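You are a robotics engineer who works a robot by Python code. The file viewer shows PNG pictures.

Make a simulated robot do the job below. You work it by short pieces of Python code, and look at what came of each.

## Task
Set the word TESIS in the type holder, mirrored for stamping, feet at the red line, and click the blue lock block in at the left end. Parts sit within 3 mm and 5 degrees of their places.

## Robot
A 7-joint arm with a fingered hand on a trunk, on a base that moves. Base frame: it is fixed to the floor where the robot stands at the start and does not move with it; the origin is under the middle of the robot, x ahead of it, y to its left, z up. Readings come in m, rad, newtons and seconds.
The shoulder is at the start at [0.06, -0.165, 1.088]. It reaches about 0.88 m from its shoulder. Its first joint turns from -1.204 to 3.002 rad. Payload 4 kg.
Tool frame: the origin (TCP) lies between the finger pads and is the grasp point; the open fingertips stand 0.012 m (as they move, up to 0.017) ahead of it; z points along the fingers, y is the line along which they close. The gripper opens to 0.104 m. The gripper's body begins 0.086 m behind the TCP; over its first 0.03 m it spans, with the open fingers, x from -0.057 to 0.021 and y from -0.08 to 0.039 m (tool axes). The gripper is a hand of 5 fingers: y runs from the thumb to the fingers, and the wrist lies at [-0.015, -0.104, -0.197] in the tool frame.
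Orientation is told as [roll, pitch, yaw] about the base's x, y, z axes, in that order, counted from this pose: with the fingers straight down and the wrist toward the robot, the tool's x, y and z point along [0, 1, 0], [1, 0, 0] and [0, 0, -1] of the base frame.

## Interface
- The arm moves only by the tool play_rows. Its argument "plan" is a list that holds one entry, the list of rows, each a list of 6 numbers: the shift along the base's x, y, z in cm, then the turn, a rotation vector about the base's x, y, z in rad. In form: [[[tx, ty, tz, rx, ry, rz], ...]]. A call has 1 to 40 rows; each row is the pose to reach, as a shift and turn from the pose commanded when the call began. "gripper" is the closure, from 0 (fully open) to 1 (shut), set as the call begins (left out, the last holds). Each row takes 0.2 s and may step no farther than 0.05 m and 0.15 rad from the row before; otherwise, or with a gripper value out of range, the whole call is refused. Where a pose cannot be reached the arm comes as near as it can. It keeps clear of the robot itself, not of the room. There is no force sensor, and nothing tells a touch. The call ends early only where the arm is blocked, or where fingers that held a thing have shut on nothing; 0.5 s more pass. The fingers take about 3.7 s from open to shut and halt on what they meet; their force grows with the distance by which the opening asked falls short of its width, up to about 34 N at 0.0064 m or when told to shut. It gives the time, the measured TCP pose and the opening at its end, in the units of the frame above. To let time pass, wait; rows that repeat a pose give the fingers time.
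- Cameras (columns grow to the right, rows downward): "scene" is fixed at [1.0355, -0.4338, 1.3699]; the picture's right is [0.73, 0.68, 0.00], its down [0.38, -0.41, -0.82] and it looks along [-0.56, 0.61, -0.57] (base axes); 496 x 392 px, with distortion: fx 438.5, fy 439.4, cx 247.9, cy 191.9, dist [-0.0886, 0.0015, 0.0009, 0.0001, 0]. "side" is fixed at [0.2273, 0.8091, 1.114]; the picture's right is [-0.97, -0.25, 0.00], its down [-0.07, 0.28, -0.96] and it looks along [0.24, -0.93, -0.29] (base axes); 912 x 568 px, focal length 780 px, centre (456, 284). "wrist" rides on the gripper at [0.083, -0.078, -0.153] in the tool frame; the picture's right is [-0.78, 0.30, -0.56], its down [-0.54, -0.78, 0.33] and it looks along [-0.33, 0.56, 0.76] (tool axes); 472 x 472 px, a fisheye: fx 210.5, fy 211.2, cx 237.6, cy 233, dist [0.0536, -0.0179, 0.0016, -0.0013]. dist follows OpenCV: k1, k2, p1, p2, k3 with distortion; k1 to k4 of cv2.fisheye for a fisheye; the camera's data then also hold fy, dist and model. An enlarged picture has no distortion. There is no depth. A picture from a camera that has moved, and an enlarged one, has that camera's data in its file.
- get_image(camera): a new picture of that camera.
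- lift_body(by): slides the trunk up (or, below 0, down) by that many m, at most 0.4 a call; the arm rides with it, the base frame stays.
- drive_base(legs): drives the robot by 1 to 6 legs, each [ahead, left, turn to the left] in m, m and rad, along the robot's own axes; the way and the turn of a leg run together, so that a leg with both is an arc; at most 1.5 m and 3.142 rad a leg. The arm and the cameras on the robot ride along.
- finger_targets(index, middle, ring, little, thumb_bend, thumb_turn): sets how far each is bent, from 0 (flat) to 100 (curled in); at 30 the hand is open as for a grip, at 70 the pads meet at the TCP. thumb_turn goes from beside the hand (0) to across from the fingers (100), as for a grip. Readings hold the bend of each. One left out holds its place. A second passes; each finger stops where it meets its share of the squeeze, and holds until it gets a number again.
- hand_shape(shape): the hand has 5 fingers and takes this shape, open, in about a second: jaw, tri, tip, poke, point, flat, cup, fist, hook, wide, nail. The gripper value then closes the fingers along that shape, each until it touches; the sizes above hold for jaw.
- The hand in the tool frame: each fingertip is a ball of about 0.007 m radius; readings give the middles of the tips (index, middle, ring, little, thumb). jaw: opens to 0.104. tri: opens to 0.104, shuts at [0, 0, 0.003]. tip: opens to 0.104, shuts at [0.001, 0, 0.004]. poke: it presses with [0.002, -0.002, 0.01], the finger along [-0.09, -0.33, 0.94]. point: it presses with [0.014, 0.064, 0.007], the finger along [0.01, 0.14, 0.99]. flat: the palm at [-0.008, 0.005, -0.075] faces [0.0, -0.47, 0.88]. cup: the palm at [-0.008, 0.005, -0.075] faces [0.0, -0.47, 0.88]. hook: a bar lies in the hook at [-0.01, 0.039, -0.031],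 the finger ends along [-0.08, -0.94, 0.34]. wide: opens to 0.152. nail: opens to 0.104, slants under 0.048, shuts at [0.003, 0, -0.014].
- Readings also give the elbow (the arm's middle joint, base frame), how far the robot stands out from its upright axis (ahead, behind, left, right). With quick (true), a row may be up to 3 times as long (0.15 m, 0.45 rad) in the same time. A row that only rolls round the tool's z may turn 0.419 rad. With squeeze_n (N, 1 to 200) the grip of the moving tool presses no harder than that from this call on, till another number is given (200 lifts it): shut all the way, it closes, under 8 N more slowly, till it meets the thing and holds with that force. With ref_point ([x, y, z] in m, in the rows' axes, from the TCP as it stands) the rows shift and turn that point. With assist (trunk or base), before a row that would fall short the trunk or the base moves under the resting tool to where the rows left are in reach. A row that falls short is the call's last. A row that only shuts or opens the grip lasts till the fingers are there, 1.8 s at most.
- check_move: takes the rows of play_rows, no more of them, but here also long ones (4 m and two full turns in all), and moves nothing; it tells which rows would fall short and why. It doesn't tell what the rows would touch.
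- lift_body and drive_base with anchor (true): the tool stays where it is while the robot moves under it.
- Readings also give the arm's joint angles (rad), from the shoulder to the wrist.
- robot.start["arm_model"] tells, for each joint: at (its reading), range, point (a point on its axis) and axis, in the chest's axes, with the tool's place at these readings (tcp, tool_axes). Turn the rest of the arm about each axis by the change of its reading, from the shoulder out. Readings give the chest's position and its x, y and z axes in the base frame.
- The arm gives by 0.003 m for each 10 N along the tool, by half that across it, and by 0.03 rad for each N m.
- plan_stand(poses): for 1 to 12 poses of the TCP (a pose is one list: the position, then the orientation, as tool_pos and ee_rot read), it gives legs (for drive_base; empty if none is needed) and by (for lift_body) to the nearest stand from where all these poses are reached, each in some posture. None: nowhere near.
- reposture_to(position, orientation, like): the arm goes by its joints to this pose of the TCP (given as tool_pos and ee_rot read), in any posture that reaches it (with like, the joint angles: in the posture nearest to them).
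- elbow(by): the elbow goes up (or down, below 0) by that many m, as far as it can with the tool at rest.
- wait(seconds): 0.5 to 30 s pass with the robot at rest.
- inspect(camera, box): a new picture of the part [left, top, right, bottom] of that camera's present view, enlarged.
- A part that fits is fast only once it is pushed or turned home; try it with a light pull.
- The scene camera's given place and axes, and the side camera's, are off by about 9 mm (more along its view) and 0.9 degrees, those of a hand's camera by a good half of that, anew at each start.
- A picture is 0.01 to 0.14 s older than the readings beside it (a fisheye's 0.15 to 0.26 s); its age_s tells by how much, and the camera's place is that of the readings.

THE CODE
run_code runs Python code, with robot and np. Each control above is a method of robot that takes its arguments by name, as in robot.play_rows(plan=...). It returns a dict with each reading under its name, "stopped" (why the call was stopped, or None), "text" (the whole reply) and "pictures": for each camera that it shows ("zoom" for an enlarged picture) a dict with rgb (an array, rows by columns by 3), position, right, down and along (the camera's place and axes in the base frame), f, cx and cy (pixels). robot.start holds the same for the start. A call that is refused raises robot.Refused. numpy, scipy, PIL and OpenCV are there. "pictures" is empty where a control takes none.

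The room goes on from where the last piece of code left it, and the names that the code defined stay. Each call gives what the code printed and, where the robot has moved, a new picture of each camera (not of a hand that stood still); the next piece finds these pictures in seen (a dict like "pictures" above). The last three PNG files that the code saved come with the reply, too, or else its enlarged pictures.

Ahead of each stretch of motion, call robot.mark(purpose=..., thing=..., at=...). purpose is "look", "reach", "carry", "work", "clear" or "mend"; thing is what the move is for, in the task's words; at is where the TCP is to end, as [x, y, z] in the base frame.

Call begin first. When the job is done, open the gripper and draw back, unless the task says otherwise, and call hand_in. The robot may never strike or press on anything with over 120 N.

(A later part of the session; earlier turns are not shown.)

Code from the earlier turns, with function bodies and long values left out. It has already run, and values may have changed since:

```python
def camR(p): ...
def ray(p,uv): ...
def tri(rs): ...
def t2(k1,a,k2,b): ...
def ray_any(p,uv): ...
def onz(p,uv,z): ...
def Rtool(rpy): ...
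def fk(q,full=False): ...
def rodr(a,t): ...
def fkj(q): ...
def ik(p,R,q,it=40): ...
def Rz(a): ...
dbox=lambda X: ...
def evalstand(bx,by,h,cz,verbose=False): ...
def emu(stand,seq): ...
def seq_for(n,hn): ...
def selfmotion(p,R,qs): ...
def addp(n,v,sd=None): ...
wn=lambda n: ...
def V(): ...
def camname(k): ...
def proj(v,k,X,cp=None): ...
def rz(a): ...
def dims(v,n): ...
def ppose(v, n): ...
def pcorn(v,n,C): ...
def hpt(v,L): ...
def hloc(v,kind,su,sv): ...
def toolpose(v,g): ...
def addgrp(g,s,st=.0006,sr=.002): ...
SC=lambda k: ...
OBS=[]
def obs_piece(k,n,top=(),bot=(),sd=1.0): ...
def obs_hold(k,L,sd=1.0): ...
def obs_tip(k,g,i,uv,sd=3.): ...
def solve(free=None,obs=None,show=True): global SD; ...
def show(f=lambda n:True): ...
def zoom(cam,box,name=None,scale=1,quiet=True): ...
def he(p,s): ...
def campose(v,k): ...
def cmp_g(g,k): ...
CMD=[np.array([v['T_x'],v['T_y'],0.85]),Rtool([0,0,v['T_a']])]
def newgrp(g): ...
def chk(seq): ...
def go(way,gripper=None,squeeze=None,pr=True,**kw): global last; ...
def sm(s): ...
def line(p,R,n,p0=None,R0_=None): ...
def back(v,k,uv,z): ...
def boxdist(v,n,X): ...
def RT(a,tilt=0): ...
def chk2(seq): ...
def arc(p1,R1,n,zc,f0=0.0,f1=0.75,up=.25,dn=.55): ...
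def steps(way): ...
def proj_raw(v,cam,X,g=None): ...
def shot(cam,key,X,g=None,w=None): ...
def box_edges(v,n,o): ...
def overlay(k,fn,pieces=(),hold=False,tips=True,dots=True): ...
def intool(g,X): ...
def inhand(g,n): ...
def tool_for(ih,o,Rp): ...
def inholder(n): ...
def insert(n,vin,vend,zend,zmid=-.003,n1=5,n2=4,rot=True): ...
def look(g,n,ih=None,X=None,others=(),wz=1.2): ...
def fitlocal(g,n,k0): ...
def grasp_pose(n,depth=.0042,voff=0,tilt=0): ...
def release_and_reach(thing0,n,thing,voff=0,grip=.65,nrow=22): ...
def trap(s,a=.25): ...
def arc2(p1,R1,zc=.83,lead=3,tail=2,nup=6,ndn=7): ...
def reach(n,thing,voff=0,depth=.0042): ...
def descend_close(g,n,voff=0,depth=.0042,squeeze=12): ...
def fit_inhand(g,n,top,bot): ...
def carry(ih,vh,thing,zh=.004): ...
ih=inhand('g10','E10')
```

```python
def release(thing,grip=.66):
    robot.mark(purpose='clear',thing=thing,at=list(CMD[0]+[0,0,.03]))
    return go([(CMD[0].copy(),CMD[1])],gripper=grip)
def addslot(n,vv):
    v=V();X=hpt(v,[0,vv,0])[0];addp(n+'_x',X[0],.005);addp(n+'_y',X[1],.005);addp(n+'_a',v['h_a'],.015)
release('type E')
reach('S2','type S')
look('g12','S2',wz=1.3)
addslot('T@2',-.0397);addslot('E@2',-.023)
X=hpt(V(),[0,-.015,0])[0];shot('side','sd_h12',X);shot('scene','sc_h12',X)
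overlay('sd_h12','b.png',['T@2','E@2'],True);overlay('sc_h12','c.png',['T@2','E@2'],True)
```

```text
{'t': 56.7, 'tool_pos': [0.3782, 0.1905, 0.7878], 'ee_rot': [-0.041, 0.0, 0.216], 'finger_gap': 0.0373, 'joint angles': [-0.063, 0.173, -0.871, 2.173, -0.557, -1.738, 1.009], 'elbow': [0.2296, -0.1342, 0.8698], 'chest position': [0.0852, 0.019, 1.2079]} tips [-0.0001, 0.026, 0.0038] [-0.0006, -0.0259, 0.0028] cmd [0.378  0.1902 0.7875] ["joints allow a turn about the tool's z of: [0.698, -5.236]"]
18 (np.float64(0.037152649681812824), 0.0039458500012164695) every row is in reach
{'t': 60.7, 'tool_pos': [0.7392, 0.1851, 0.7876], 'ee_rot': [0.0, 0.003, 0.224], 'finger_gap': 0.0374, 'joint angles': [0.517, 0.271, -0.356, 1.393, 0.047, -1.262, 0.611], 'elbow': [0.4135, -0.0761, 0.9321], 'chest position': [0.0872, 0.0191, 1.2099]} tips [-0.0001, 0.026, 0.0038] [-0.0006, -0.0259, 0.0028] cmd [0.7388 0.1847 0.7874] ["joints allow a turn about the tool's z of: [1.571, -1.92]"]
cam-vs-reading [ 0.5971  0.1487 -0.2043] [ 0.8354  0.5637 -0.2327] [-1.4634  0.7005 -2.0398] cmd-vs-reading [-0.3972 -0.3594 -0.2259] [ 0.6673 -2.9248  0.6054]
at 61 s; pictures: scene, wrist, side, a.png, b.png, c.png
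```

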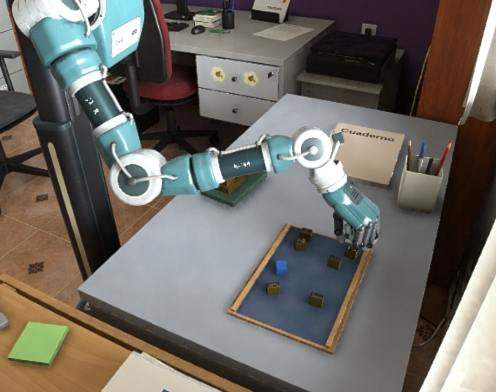

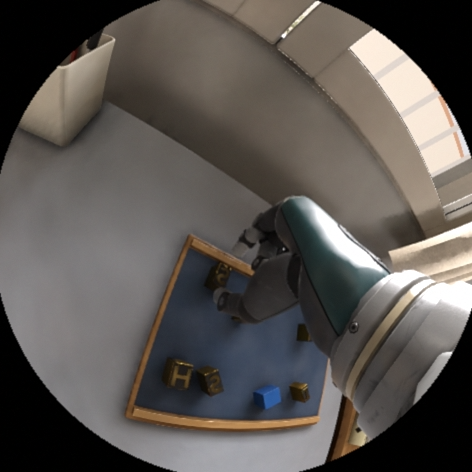

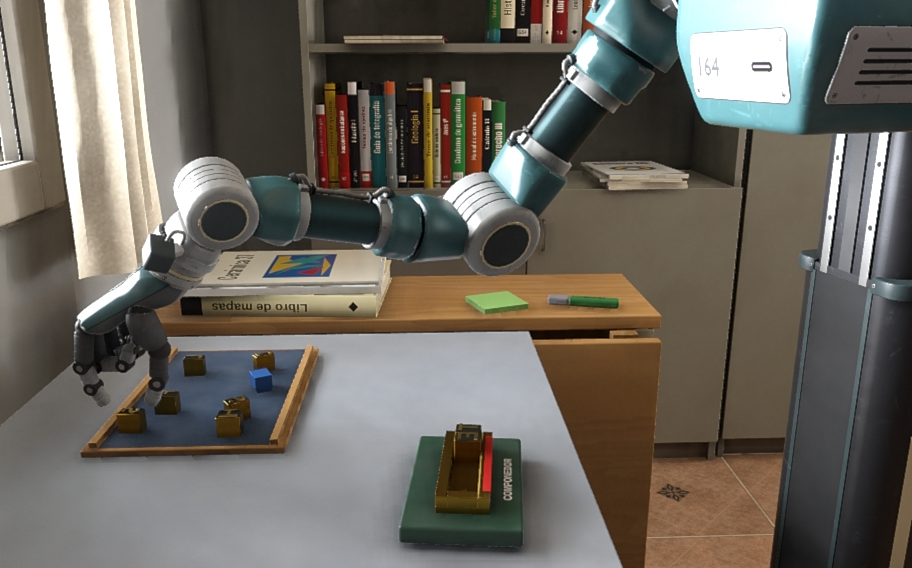

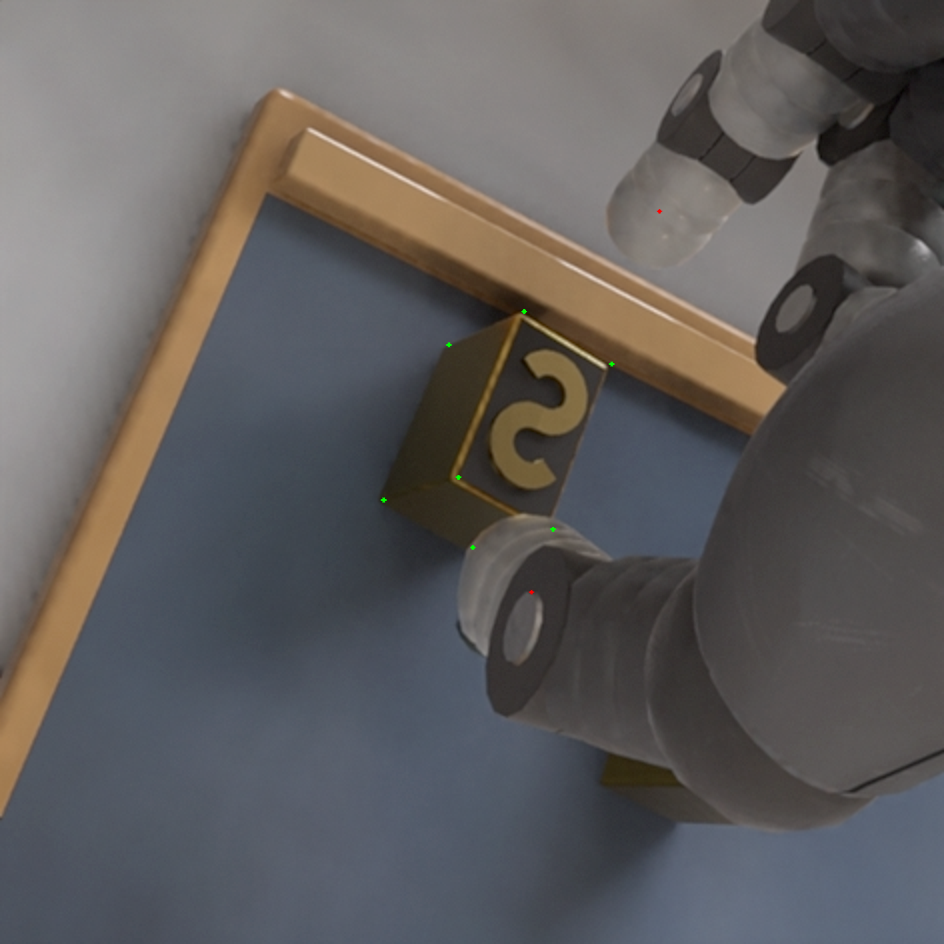

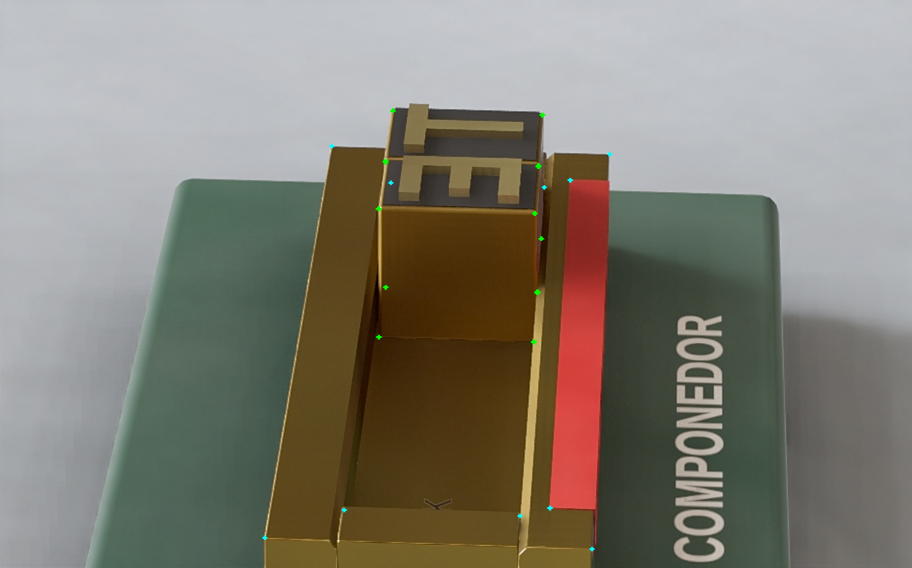

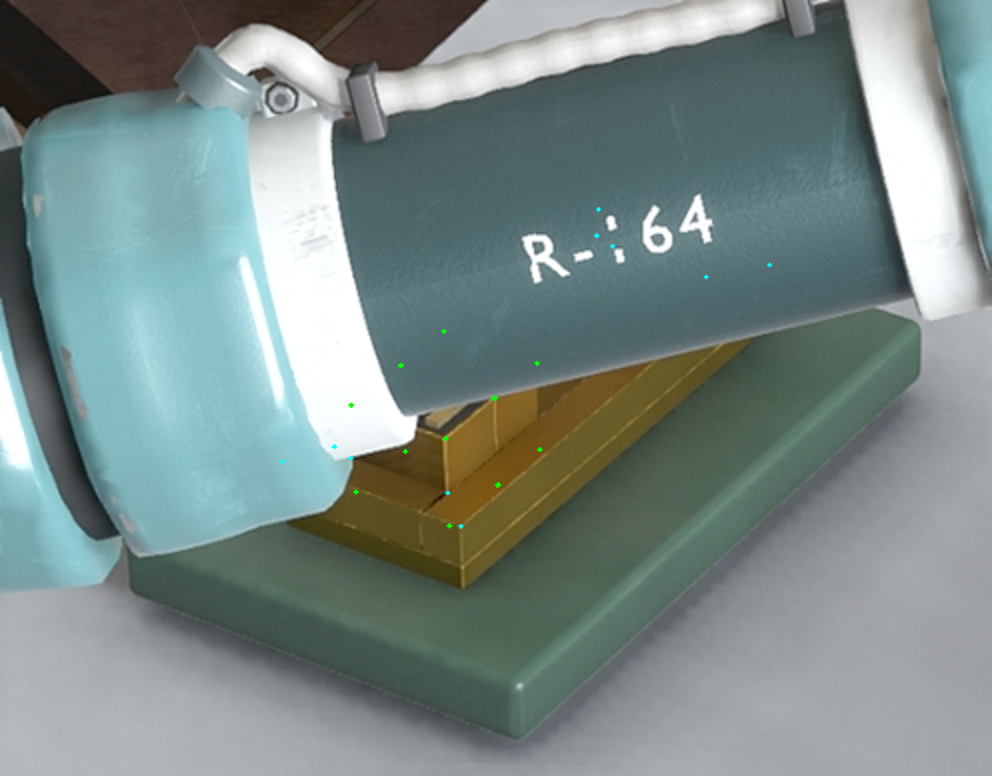

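```python
def fit_tool(g,n,top,bot):
    k0=len(OBS);obs_piece('w_'+g,n,top,bot,1.)
    solve(free=lambda s:s.startswith(g+'_'),obs=OBS[k0:])
    v=V();p,R=toolpose(v,g);o,Rp=ppose(v,n);print('true-cmd',(p-CMD[0])*1e3,'tool in piece',(p-o)@Rp*1e3)
fit_tool('g12','S2',[(519,313),(608,366),(454,479)],[(449,345),(384,500)])
descend_close('g12','S2',-.0003)
look('g13','S2',wz=1.1)
```

```text
S2/w_g12 0.8
true-cmd [0.8898 0.3826 0.4546] tool in piece [ 1.6526  0.1748 39.1115]
{'t': 62.1, 'tool_pos': [0.7385, 0.1837, 0.7681], 'ee_rot': [0.0, 0.001, 0.224], 'finger_gap': 0.0374, 'joint angles': [0.501, 0.264, -0.36, 1.354, 0.035, -1.213, 0.62], 'elbow': [0.4091, -0.0772, 0.927], 'chest position': [0.0872, 0.0191, 1.2099]} tips [-0.0001, 0.026, 0.0038] [-0.0006, -0.0259, 0.0028] cmd [0.738  0.1841 0.7689] ["joints allow a turn about the tool's z of: [1.571, -1.745]"]
{'t': 63.8, 'tool_pos': [0.7386, 0.1837, 0.768], 'ee_rot': [0.0, 0.001, 0.224], 'finger_gap': 0.022, 'joint angles': [0.501, 0.264, -0.36, 1.354, 0.035, -1.211, 0.62], 'elbow': [0.4091, -0.0772, 0.927], 'chest position': [0.0873, 0.0191, 1.2099]} tips [0.0002, 0.0167, 0.0027] [-0.0003, -0.0166, 0.003] cmd [0.738  0.1841 0.7689] ["joints allow a turn about the tool's z of: [1.571, -1.745]"]
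cam-vs-reading [ 0.4721 -1.8705  0.377 ] [ 0.9332 -1.0685  0.3223] [-2.7799  1.324  -4.0177] cmd-vs-reading [-0.6202  0.3655  0.9195] [ 0.2224 -0.9749  0.6054]
at 64 s; pictures: scene, wrist, side, a.png, b.png, c.png
```

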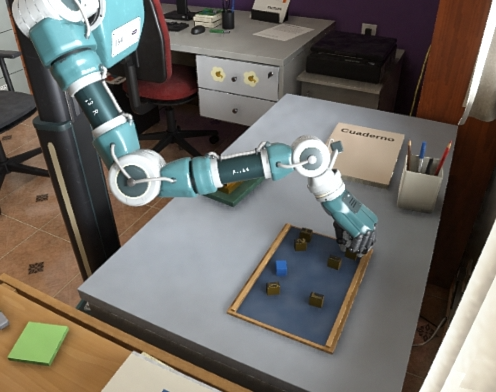

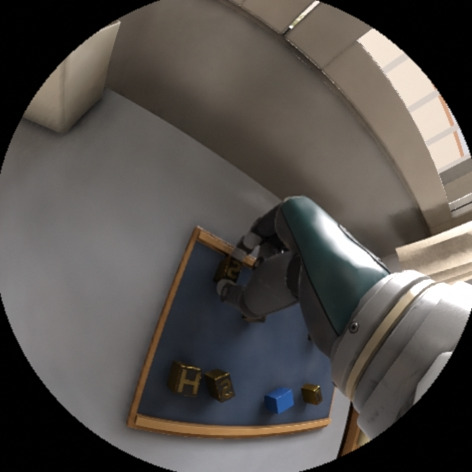

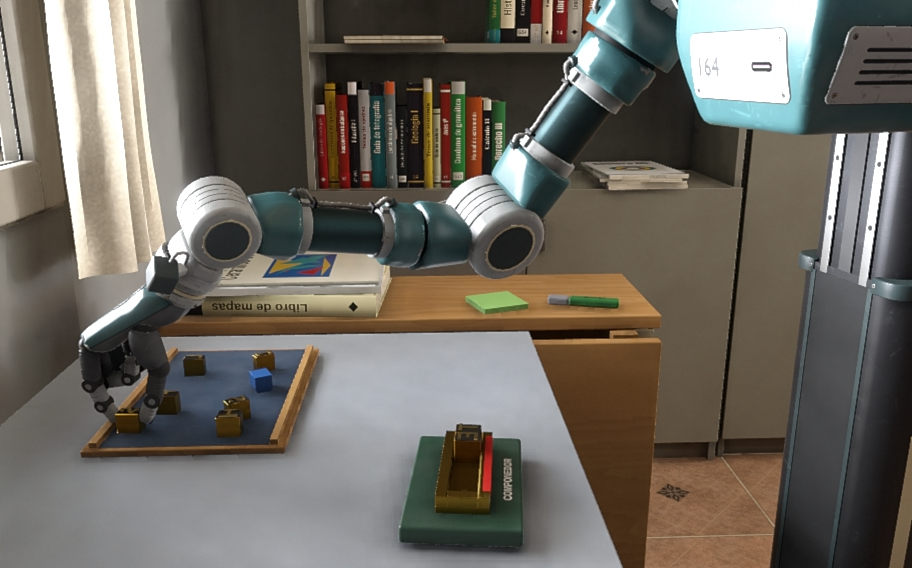

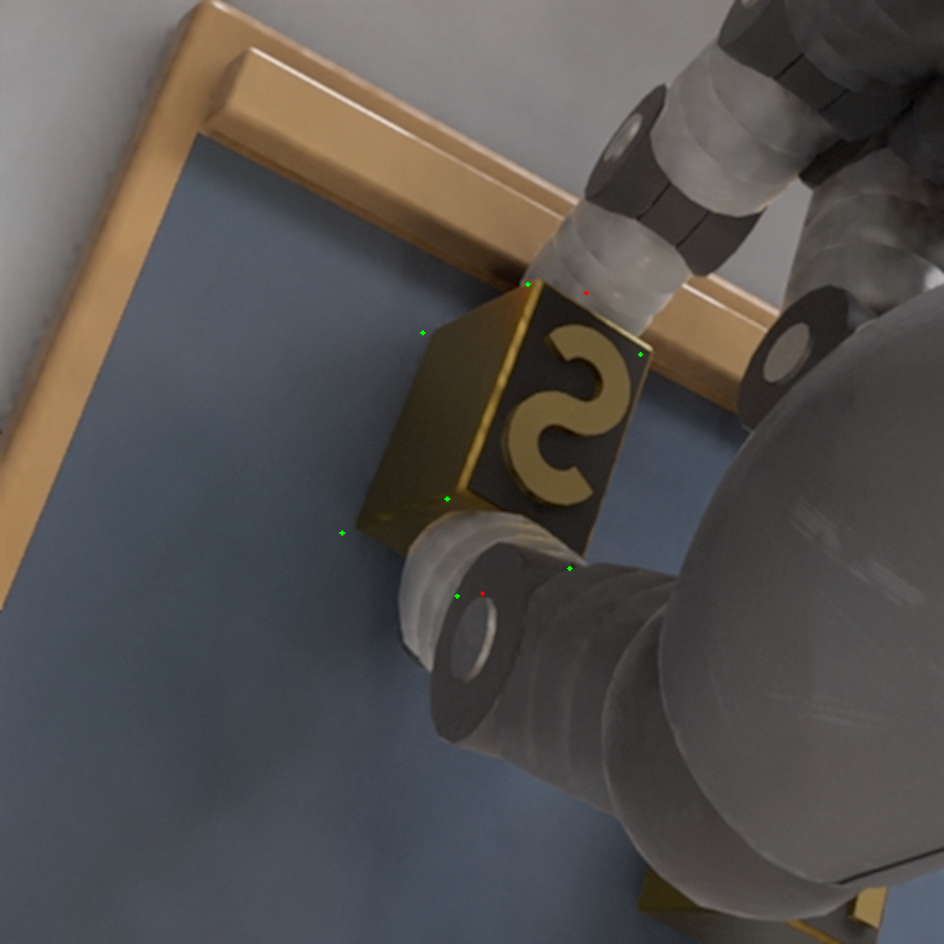

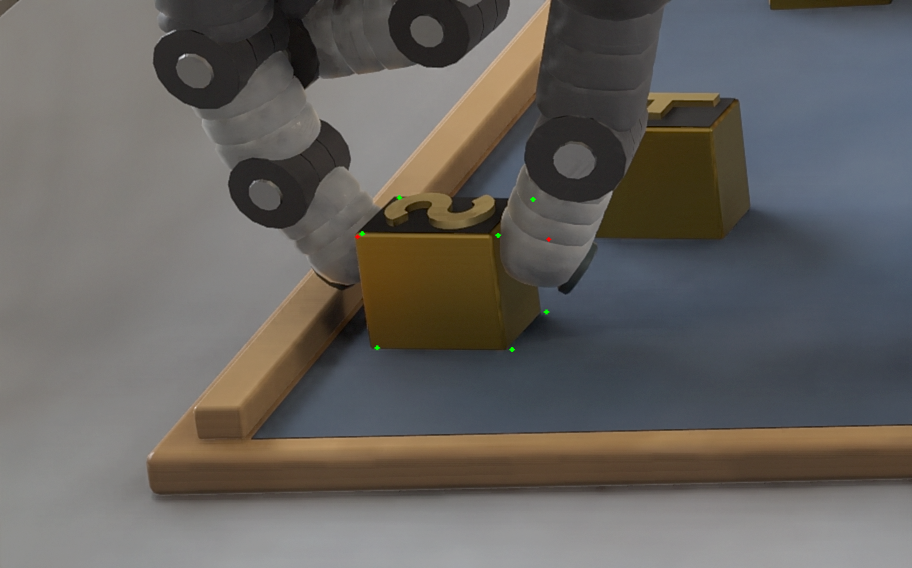

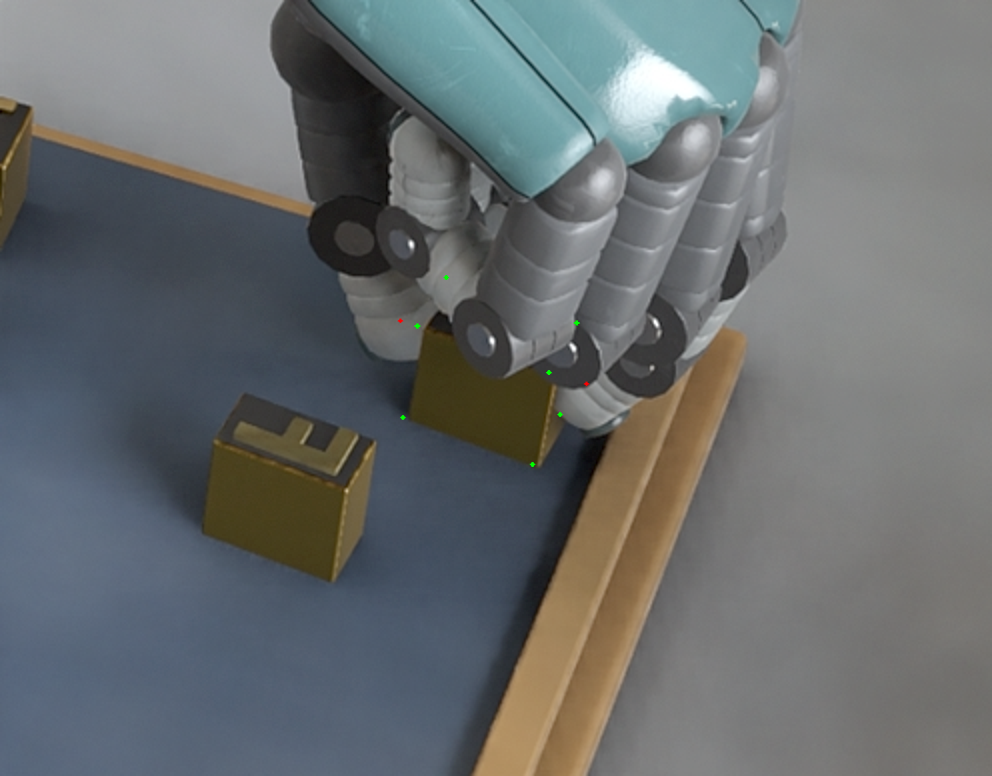

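```python
def grasp_pose(n,depth=.0042,voff=0,tilt=0):
    v=V();o,R=ppose(v,n);Rg=RT(np.degrees(v[n+'_a']),tilt)
    pc=o+R@np.array([0,voff,dims(v,n)[2]-depth]);return pc-Rg@np.array([0,.0002,.0034]),Rg
ih=fit_inhand('g13','S2',[(539,279),(653,349),(461,491)],[(436,329),(356,526)])
carry(ih,-.0042,'type S')
look('g14','S14',ih,others=['E@2'],wz=1.5);inholder('S14')
```

```text
S2/w_g13 0.5
(array([0.0008, 0.0006, 0.0188]), array([[ 0.0025,  1.    , -0.0011],
       [ 1.    , -0.0025, -0.0019],
       [-0.0019, -0.0011, -1.    ]]))
18 (np.float64(0.0372197406991521), 0.003952226673639731) every row is in reach
{'t': 67.7, 'tool_pos': [0.3761, 0.2053, 0.7995], 'ee_rot': [-0.007, 0.004, 0.19], 'finger_gap': 0.022, 'joint angles': [0.014, 0.171, -0.923, 2.168, -0.513, -1.803, 1.089], 'elbow': [0.2547, -0.1247, 0.8714], 'chest position': [0.0867, 0.0202, 1.2092]} tips [0.0002, 0.0167, 0.0027] [-0.0003, -0.0166, 0.003] cmd [0.3759 0.2061 0.7992] ["joints allow a turn about the tool's z of: [0.698, -5.236]"]
cam-vs-reading [-0.4906 -0.9447 -0.3249] [-0.2456 -1.0678 -0.1224] [0.5765 1.7796 0.3846] cmd-vs-reading [-0.1786  0.8414 -0.2631] [ 6.2149 -0.9145 -3.8839]
S14 in holder mm [-0.2599 -5.5289  4.1679] rot deg [-0.3141  0.1651  0.2333]
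at 68 s; pictures: scene, wrist, side, a.png, b.png, c.png
```

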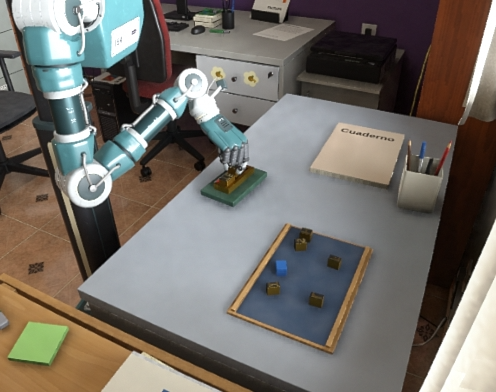

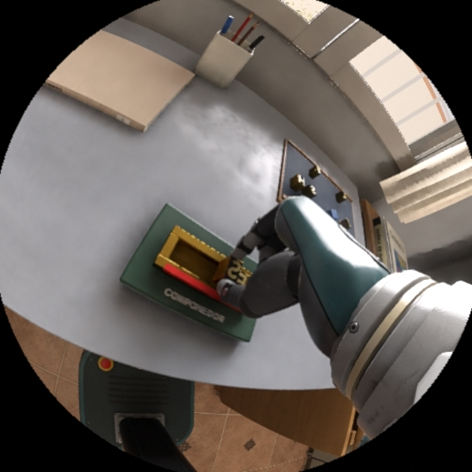

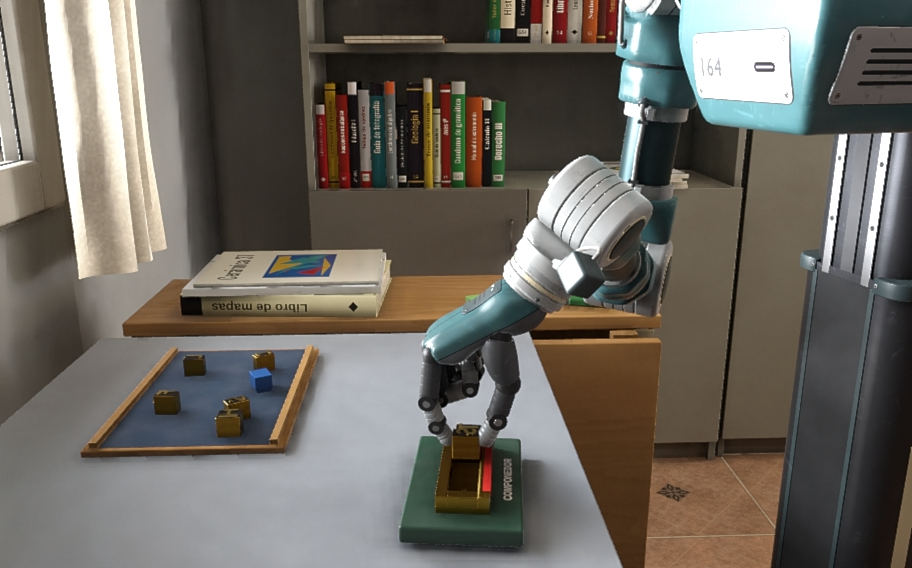

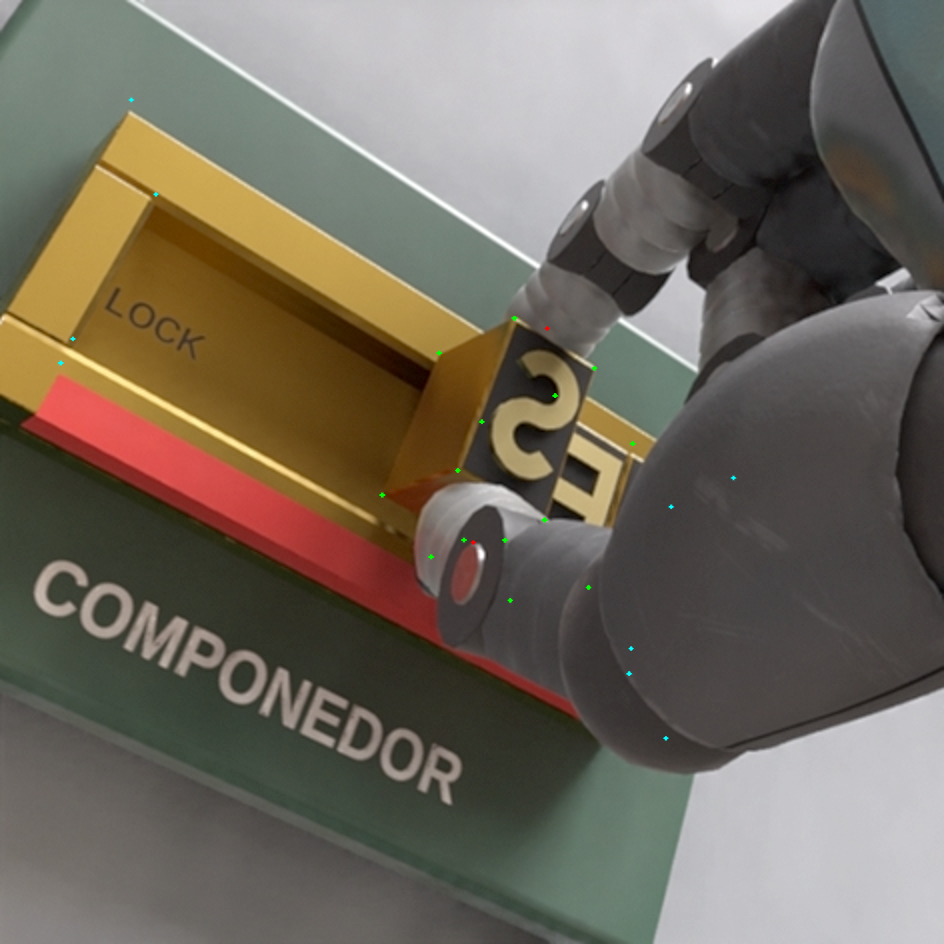

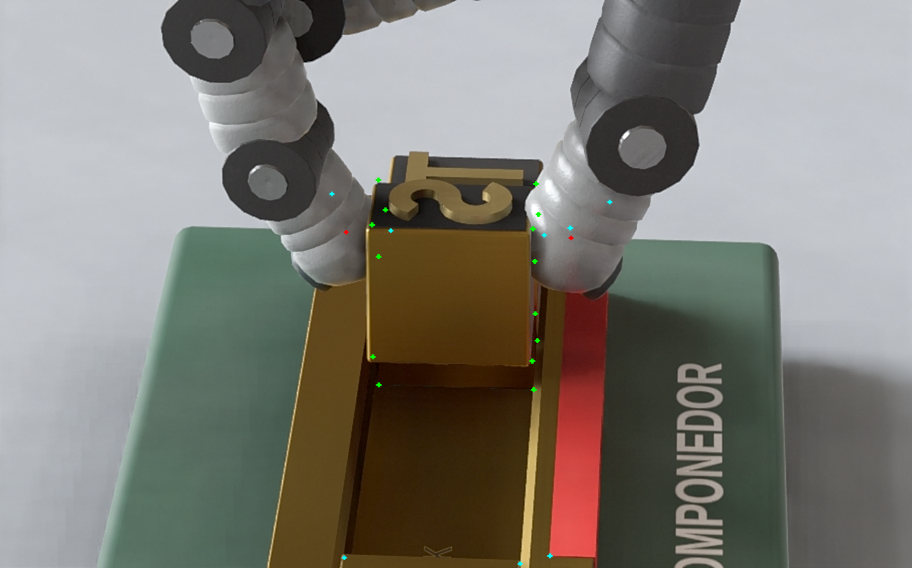

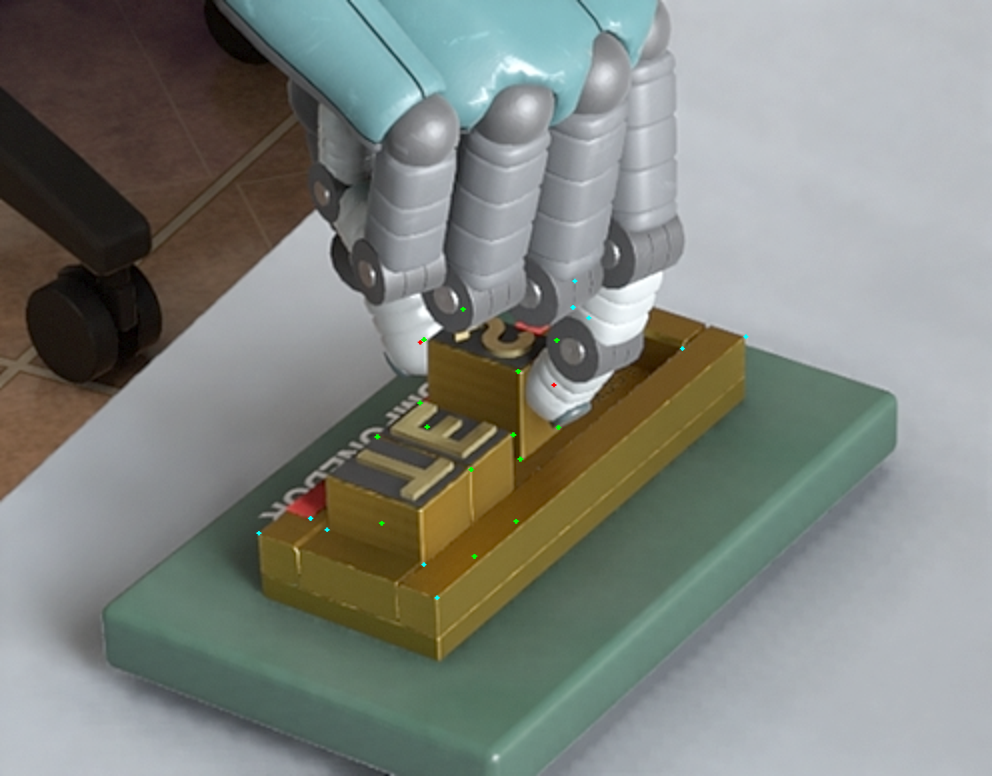

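```python
k0=len(OBS)
obs_hold('w_g14',[('o',1,1,(130,111)),('et',1,1,(152,201)),('ri',0,1,(59,375)),('ro',0,1,(37,414))],1.)
obs_piece('w_g14','S14',[(515,318),(595,368),(459,470)],[(440,353),(384,496)],.8)
obs_piece('sd_g14','S14',[(375,184),(367,229),(529,232)],[(367,362),(529,366)],1.2)
obs_piece('sc_g14','S14',[(428,339),(522,371)],[(524,459),(561,427)],.8)
l=fitlocal('g14','S14',k0);ih=inhand('g14','S14');print(ih)
assert abs(l[0])<.002 and -.0065<l[1]<-.002
r=go(insert('S14',-.0048,-.0077,-.0082,zmid=-.003,n1=4,n2=4))
look('g15','S15',ih,others=['E@2']);inholder('S15')
```

```text
hold/w_g14 1.7; S14/w_g14 0.7; S14/sd_g14 1.1; S14/sc_g14 0.4
S14 in holder mm [ 0.3599 -4.8251  3.966 ] rot deg [-0.3825  0.3368  0.0035]
(array([0.0009, 0.0003, 0.0187]), array([[ 0.0002,  1.    ,  0.0008],
       [ 1.    , -0.0002,  0.0016],
       [ 0.0016,  0.0008, -1.    ]]))
{'t': 69.5, 'tool_pos': [0.3757, 0.2036, 0.7869], 'ee_rot': [0.001, -0.004, 0.19], 'finger_gap': 0.022, 'joint angles': [-0.005, 0.188, -0.923, 2.152, -0.518, -1.759, 1.114], 'elbow': [0.2522, -0.1285, 0.8716], 'chest position': [0.0867, 0.0201, 1.2093]} tips [0.0002, 0.0167, 0.0027] [-0.0003, -0.0166, 0.003] cmd [0.376  0.2031 0.7871] ["joints allow a turn about the tool's z of: [0.698, -5.585]"]
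cam-vs-reading [ 0.5084 -0.7033  1.4154] [ 0.7211 -0.4408  1.4291] [-1.2256  1.0355 -0.8174] cmd-vs-reading [ 0.3216 -0.4946  0.1636] [ 4.5295  0.9413 -3.9165]
S15 in holder mm [-0.7232 -6.853  -7.5742] rot deg [-0.0191 -0.099   0.0627]
at 69 s; pictures: scene, wrist, side, a.png, b.png, c.png
```

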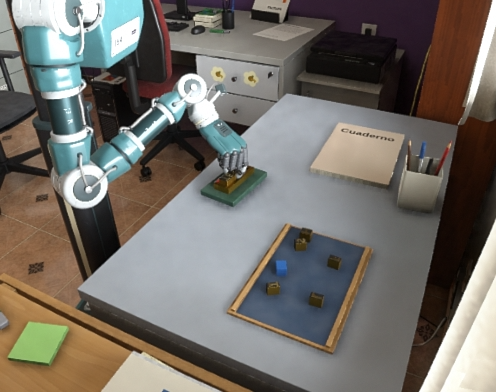

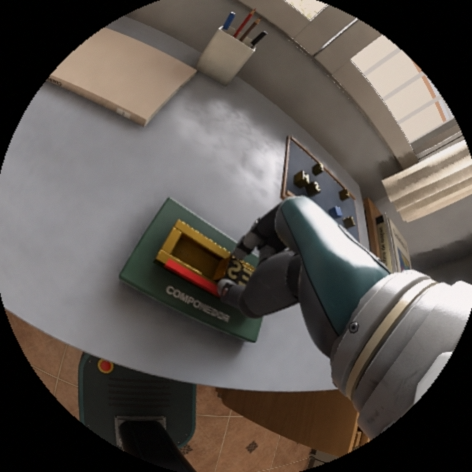

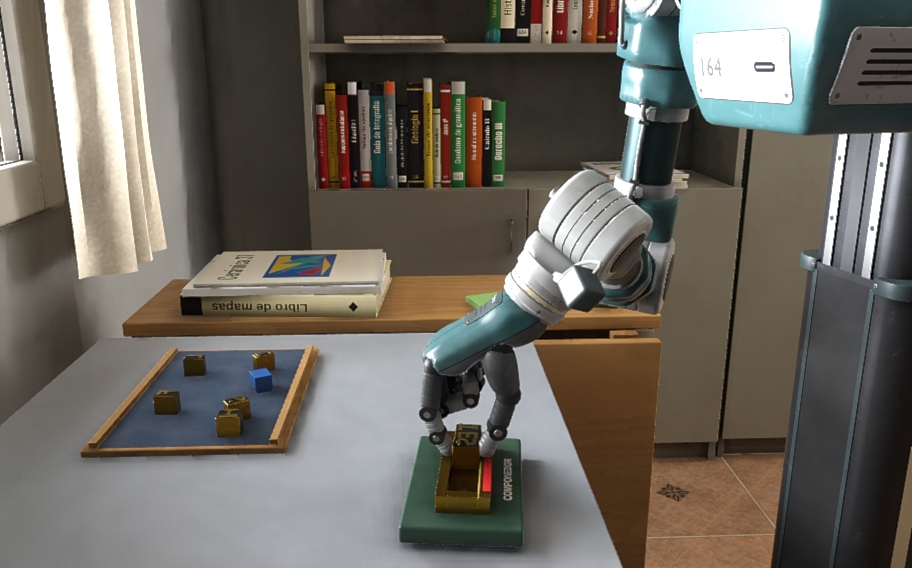

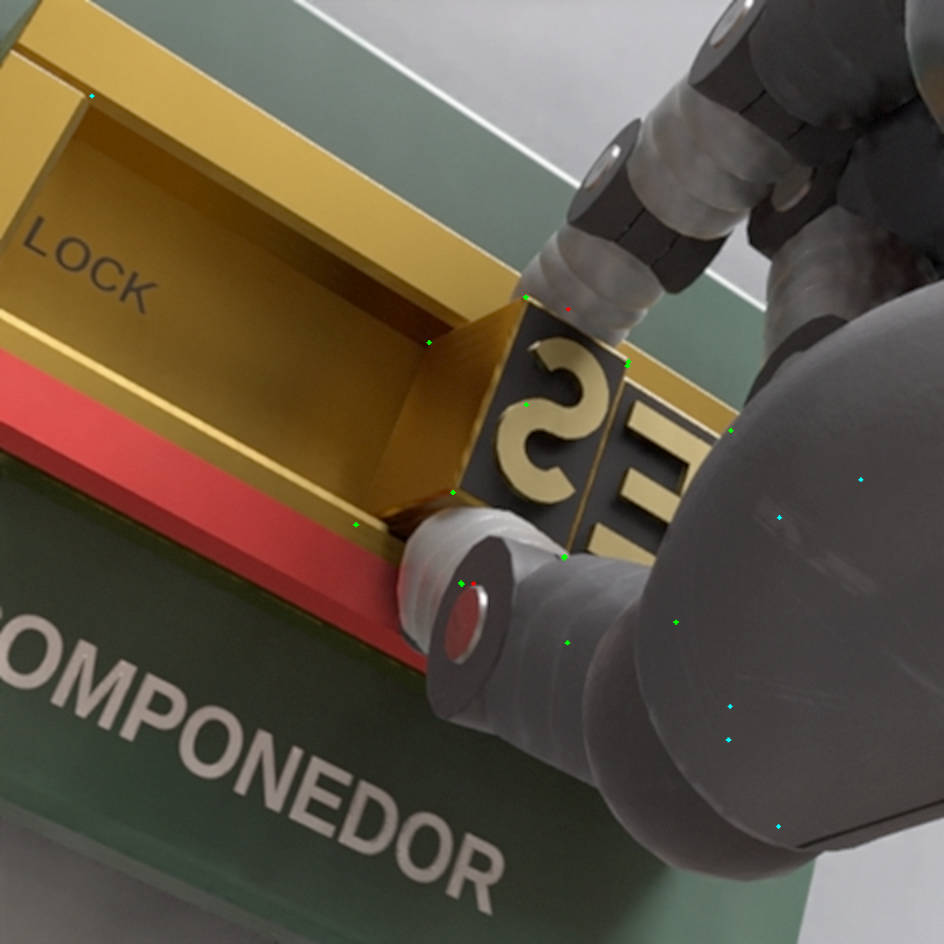

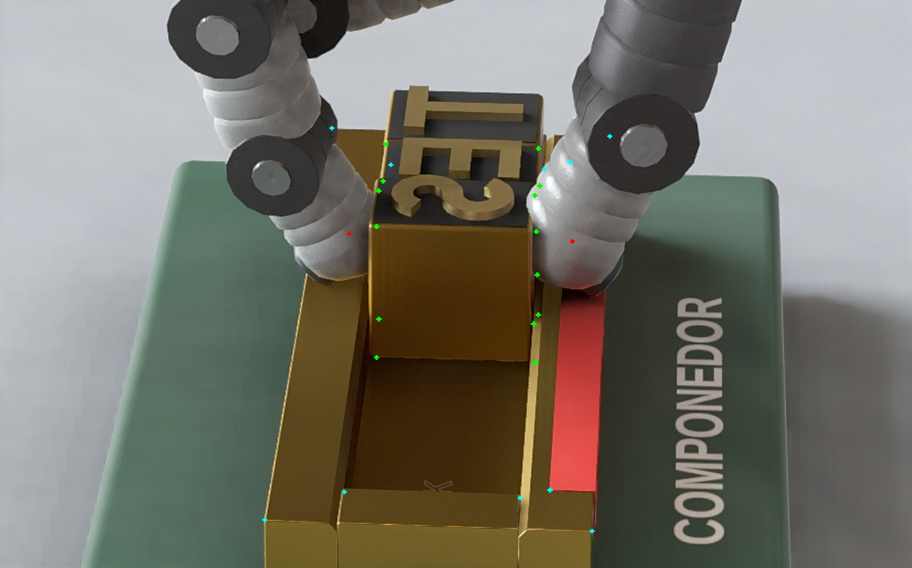

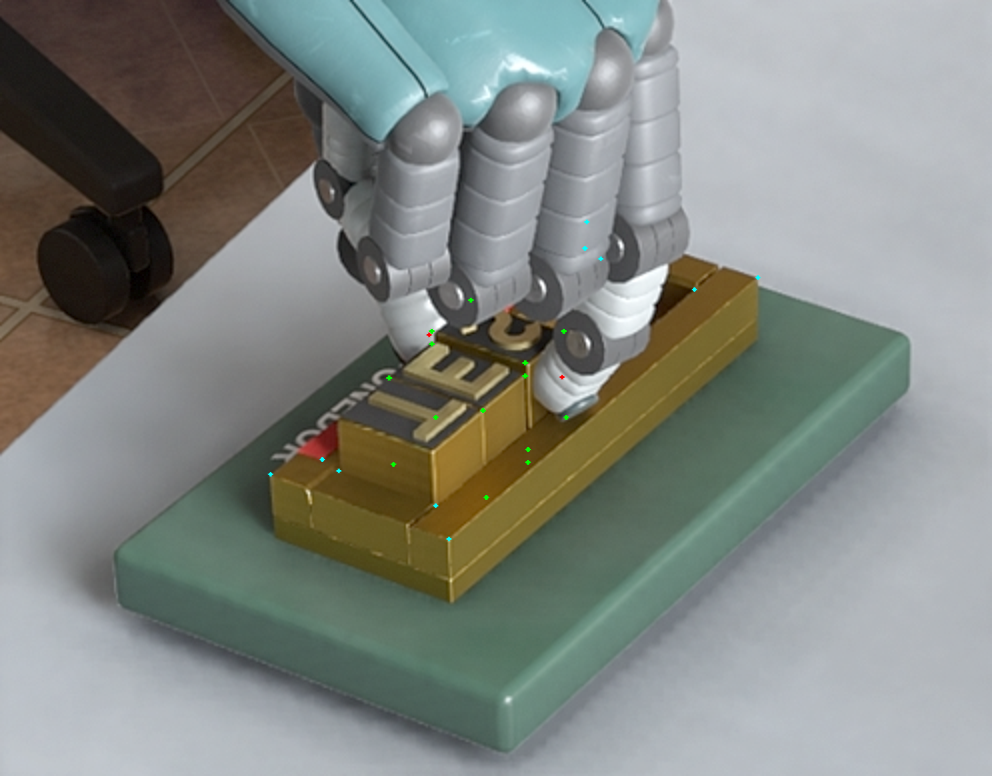

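```python
release('type S')
reach('I','type I')
look('g16','I',wz=1.3)
addslot('S@2',-.0077)
X=hpt(V(),[0,-.01,0])[0];shot('side','sd_h16',X);shot('scene','sc_h16',X)
overlay('sd_h16','b.png',['T@2','E@2','S@2'],True);overlay('sc_h16','c.png',['T@2','E@2','S@2'],True)
```

```text
{'t': 71.0, 'tool_pos': [0.3755, 0.2036, 0.7865], 'ee_rot': [0.001, -0.004, 0.19], 'finger_gap': 0.0372, 'joint angles': [-0.005, 0.188, -0.923, 2.15, -0.518, -1.759, 1.114], 'elbow': [0.2522, -0.1285, 0.8716], 'chest position': [0.0867, 0.0202, 1.2092]} tips [0.0001, 0.0247, 0.0036] [0.0002, -0.0251, 0.0028] cmd [0.376  0.2031 0.7871] ["joints allow a turn about the tool's z of: [0.698, -5.585]"]
18 (np.float64(0.037936070548235425), 0.07279611874443584) every row is in reach
{'t': 74.9, 'tool_pos': [0.6846, 0.0018, 0.7869], 'ee_rot': [-0.001, 0.005, 0.894], 'finger_gap': 0.0373, 'joint angles': [0.157, 0.977, -0.351, 1.702, 1.018, -0.867, -0.091], 'elbow': [0.3985, -0.3112, 1.0177], 'chest position': [0.0875, 0.0169, 1.2083]} tips [0.0001, 0.0247, 0.0036] [0.0002, -0.0251, 0.0028] cmd [0.6844 0.0012 0.7874] ["joints allow a turn about the tool's z of: [4.189, -2.793]"]
cam-vs-reading [ 0.0034 -1.2849 -0.8848] [-0.016  -1.3725 -0.9036] [-0.0731 -0.1712  0.8711] cmd-vs-reading [-0.1705 -0.6078  0.4741] [ 4.5263 -2.3478  1.8041]
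at 75 s; pictures: scene, wrist, side, a.png, b.png, c.png
```

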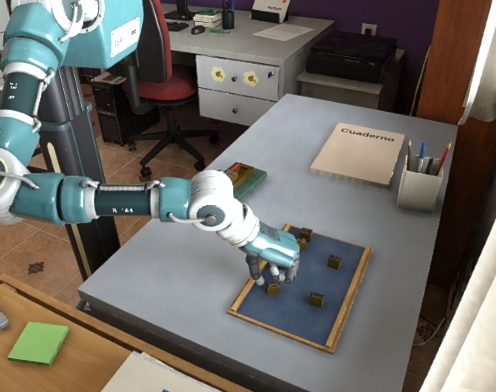

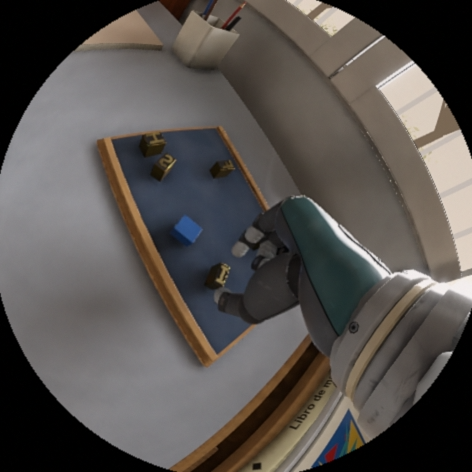

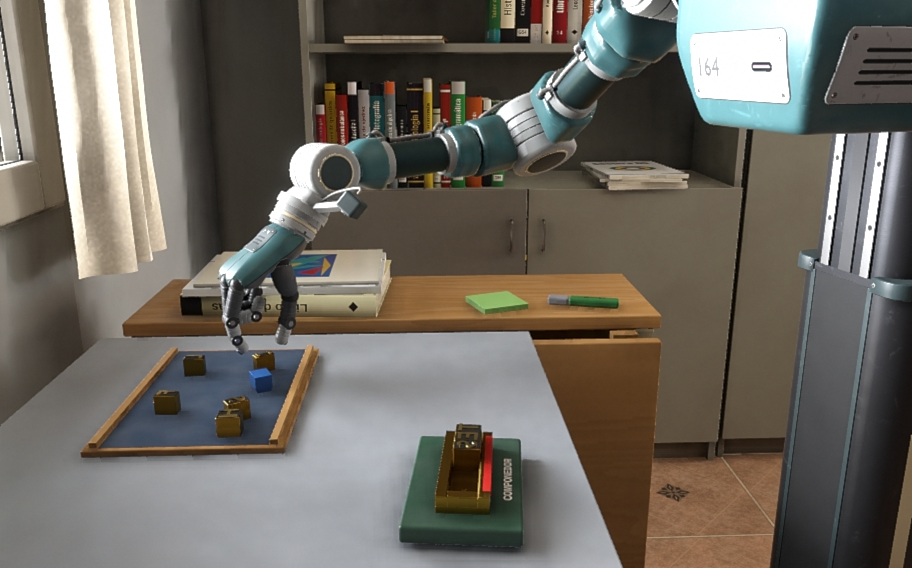

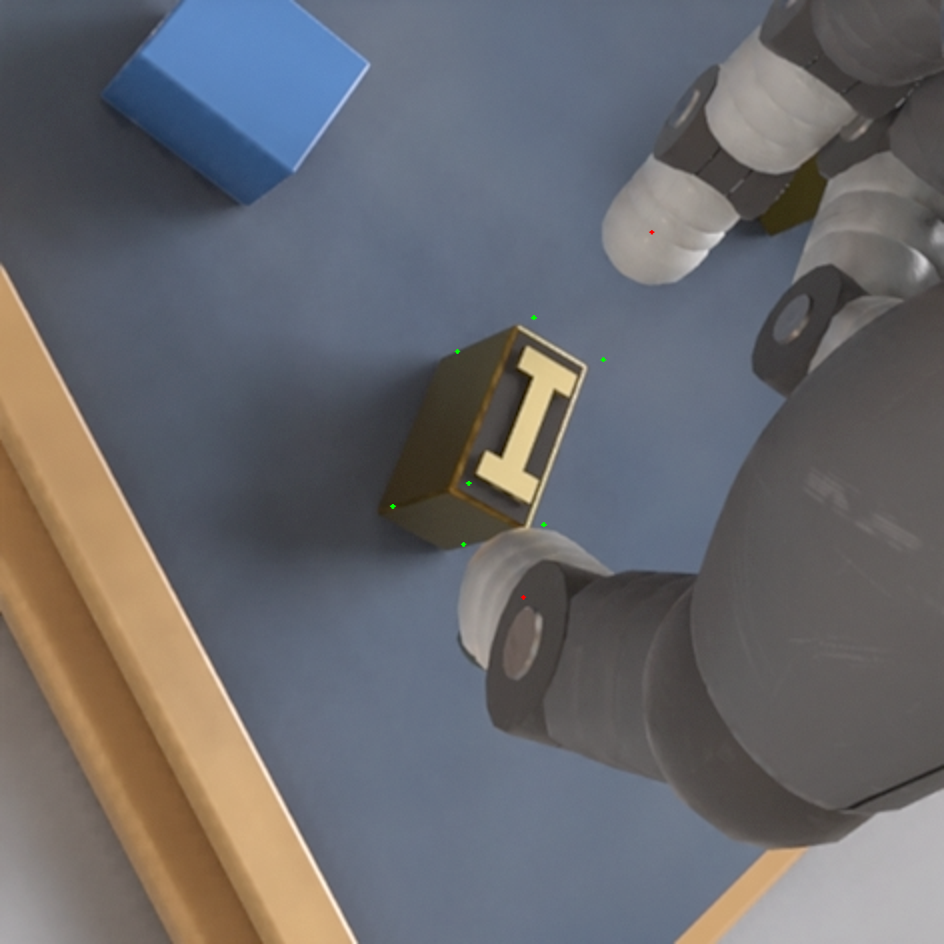

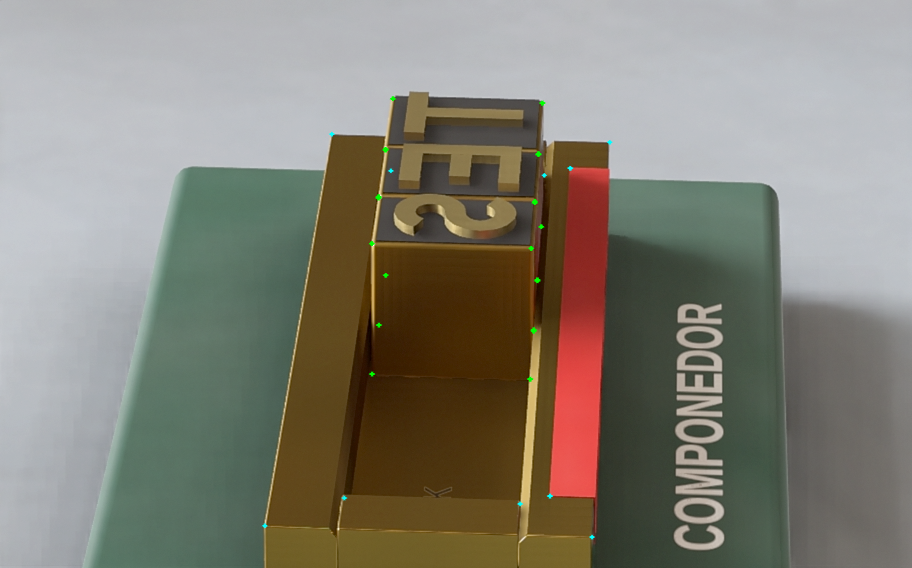

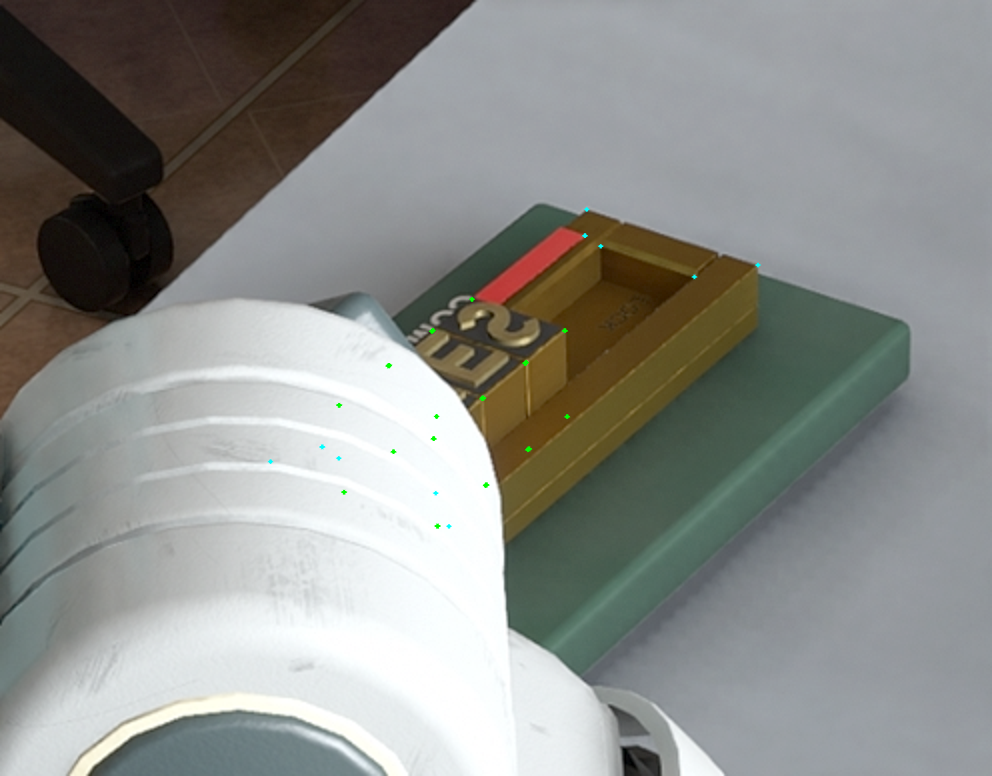

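```python
fit_tool('g16','I',[(516,324),(587,366),(527,530),(451,490)],[(441,360),(378,512),(448,551)])
overlay('sd_g16','a.png',['I','B']);overlay('sc_g16','b.png',['I','B']);overlay('w_g16','c.png',['I','B'])
```

```text
I/w_g16 0.6
true-cmd [1.9877 0.3127 0.3654] tool in piece [ 1.2862 -1.3564 39.0222]
at 75 s; pictures: a.png, b.png, c.png
```

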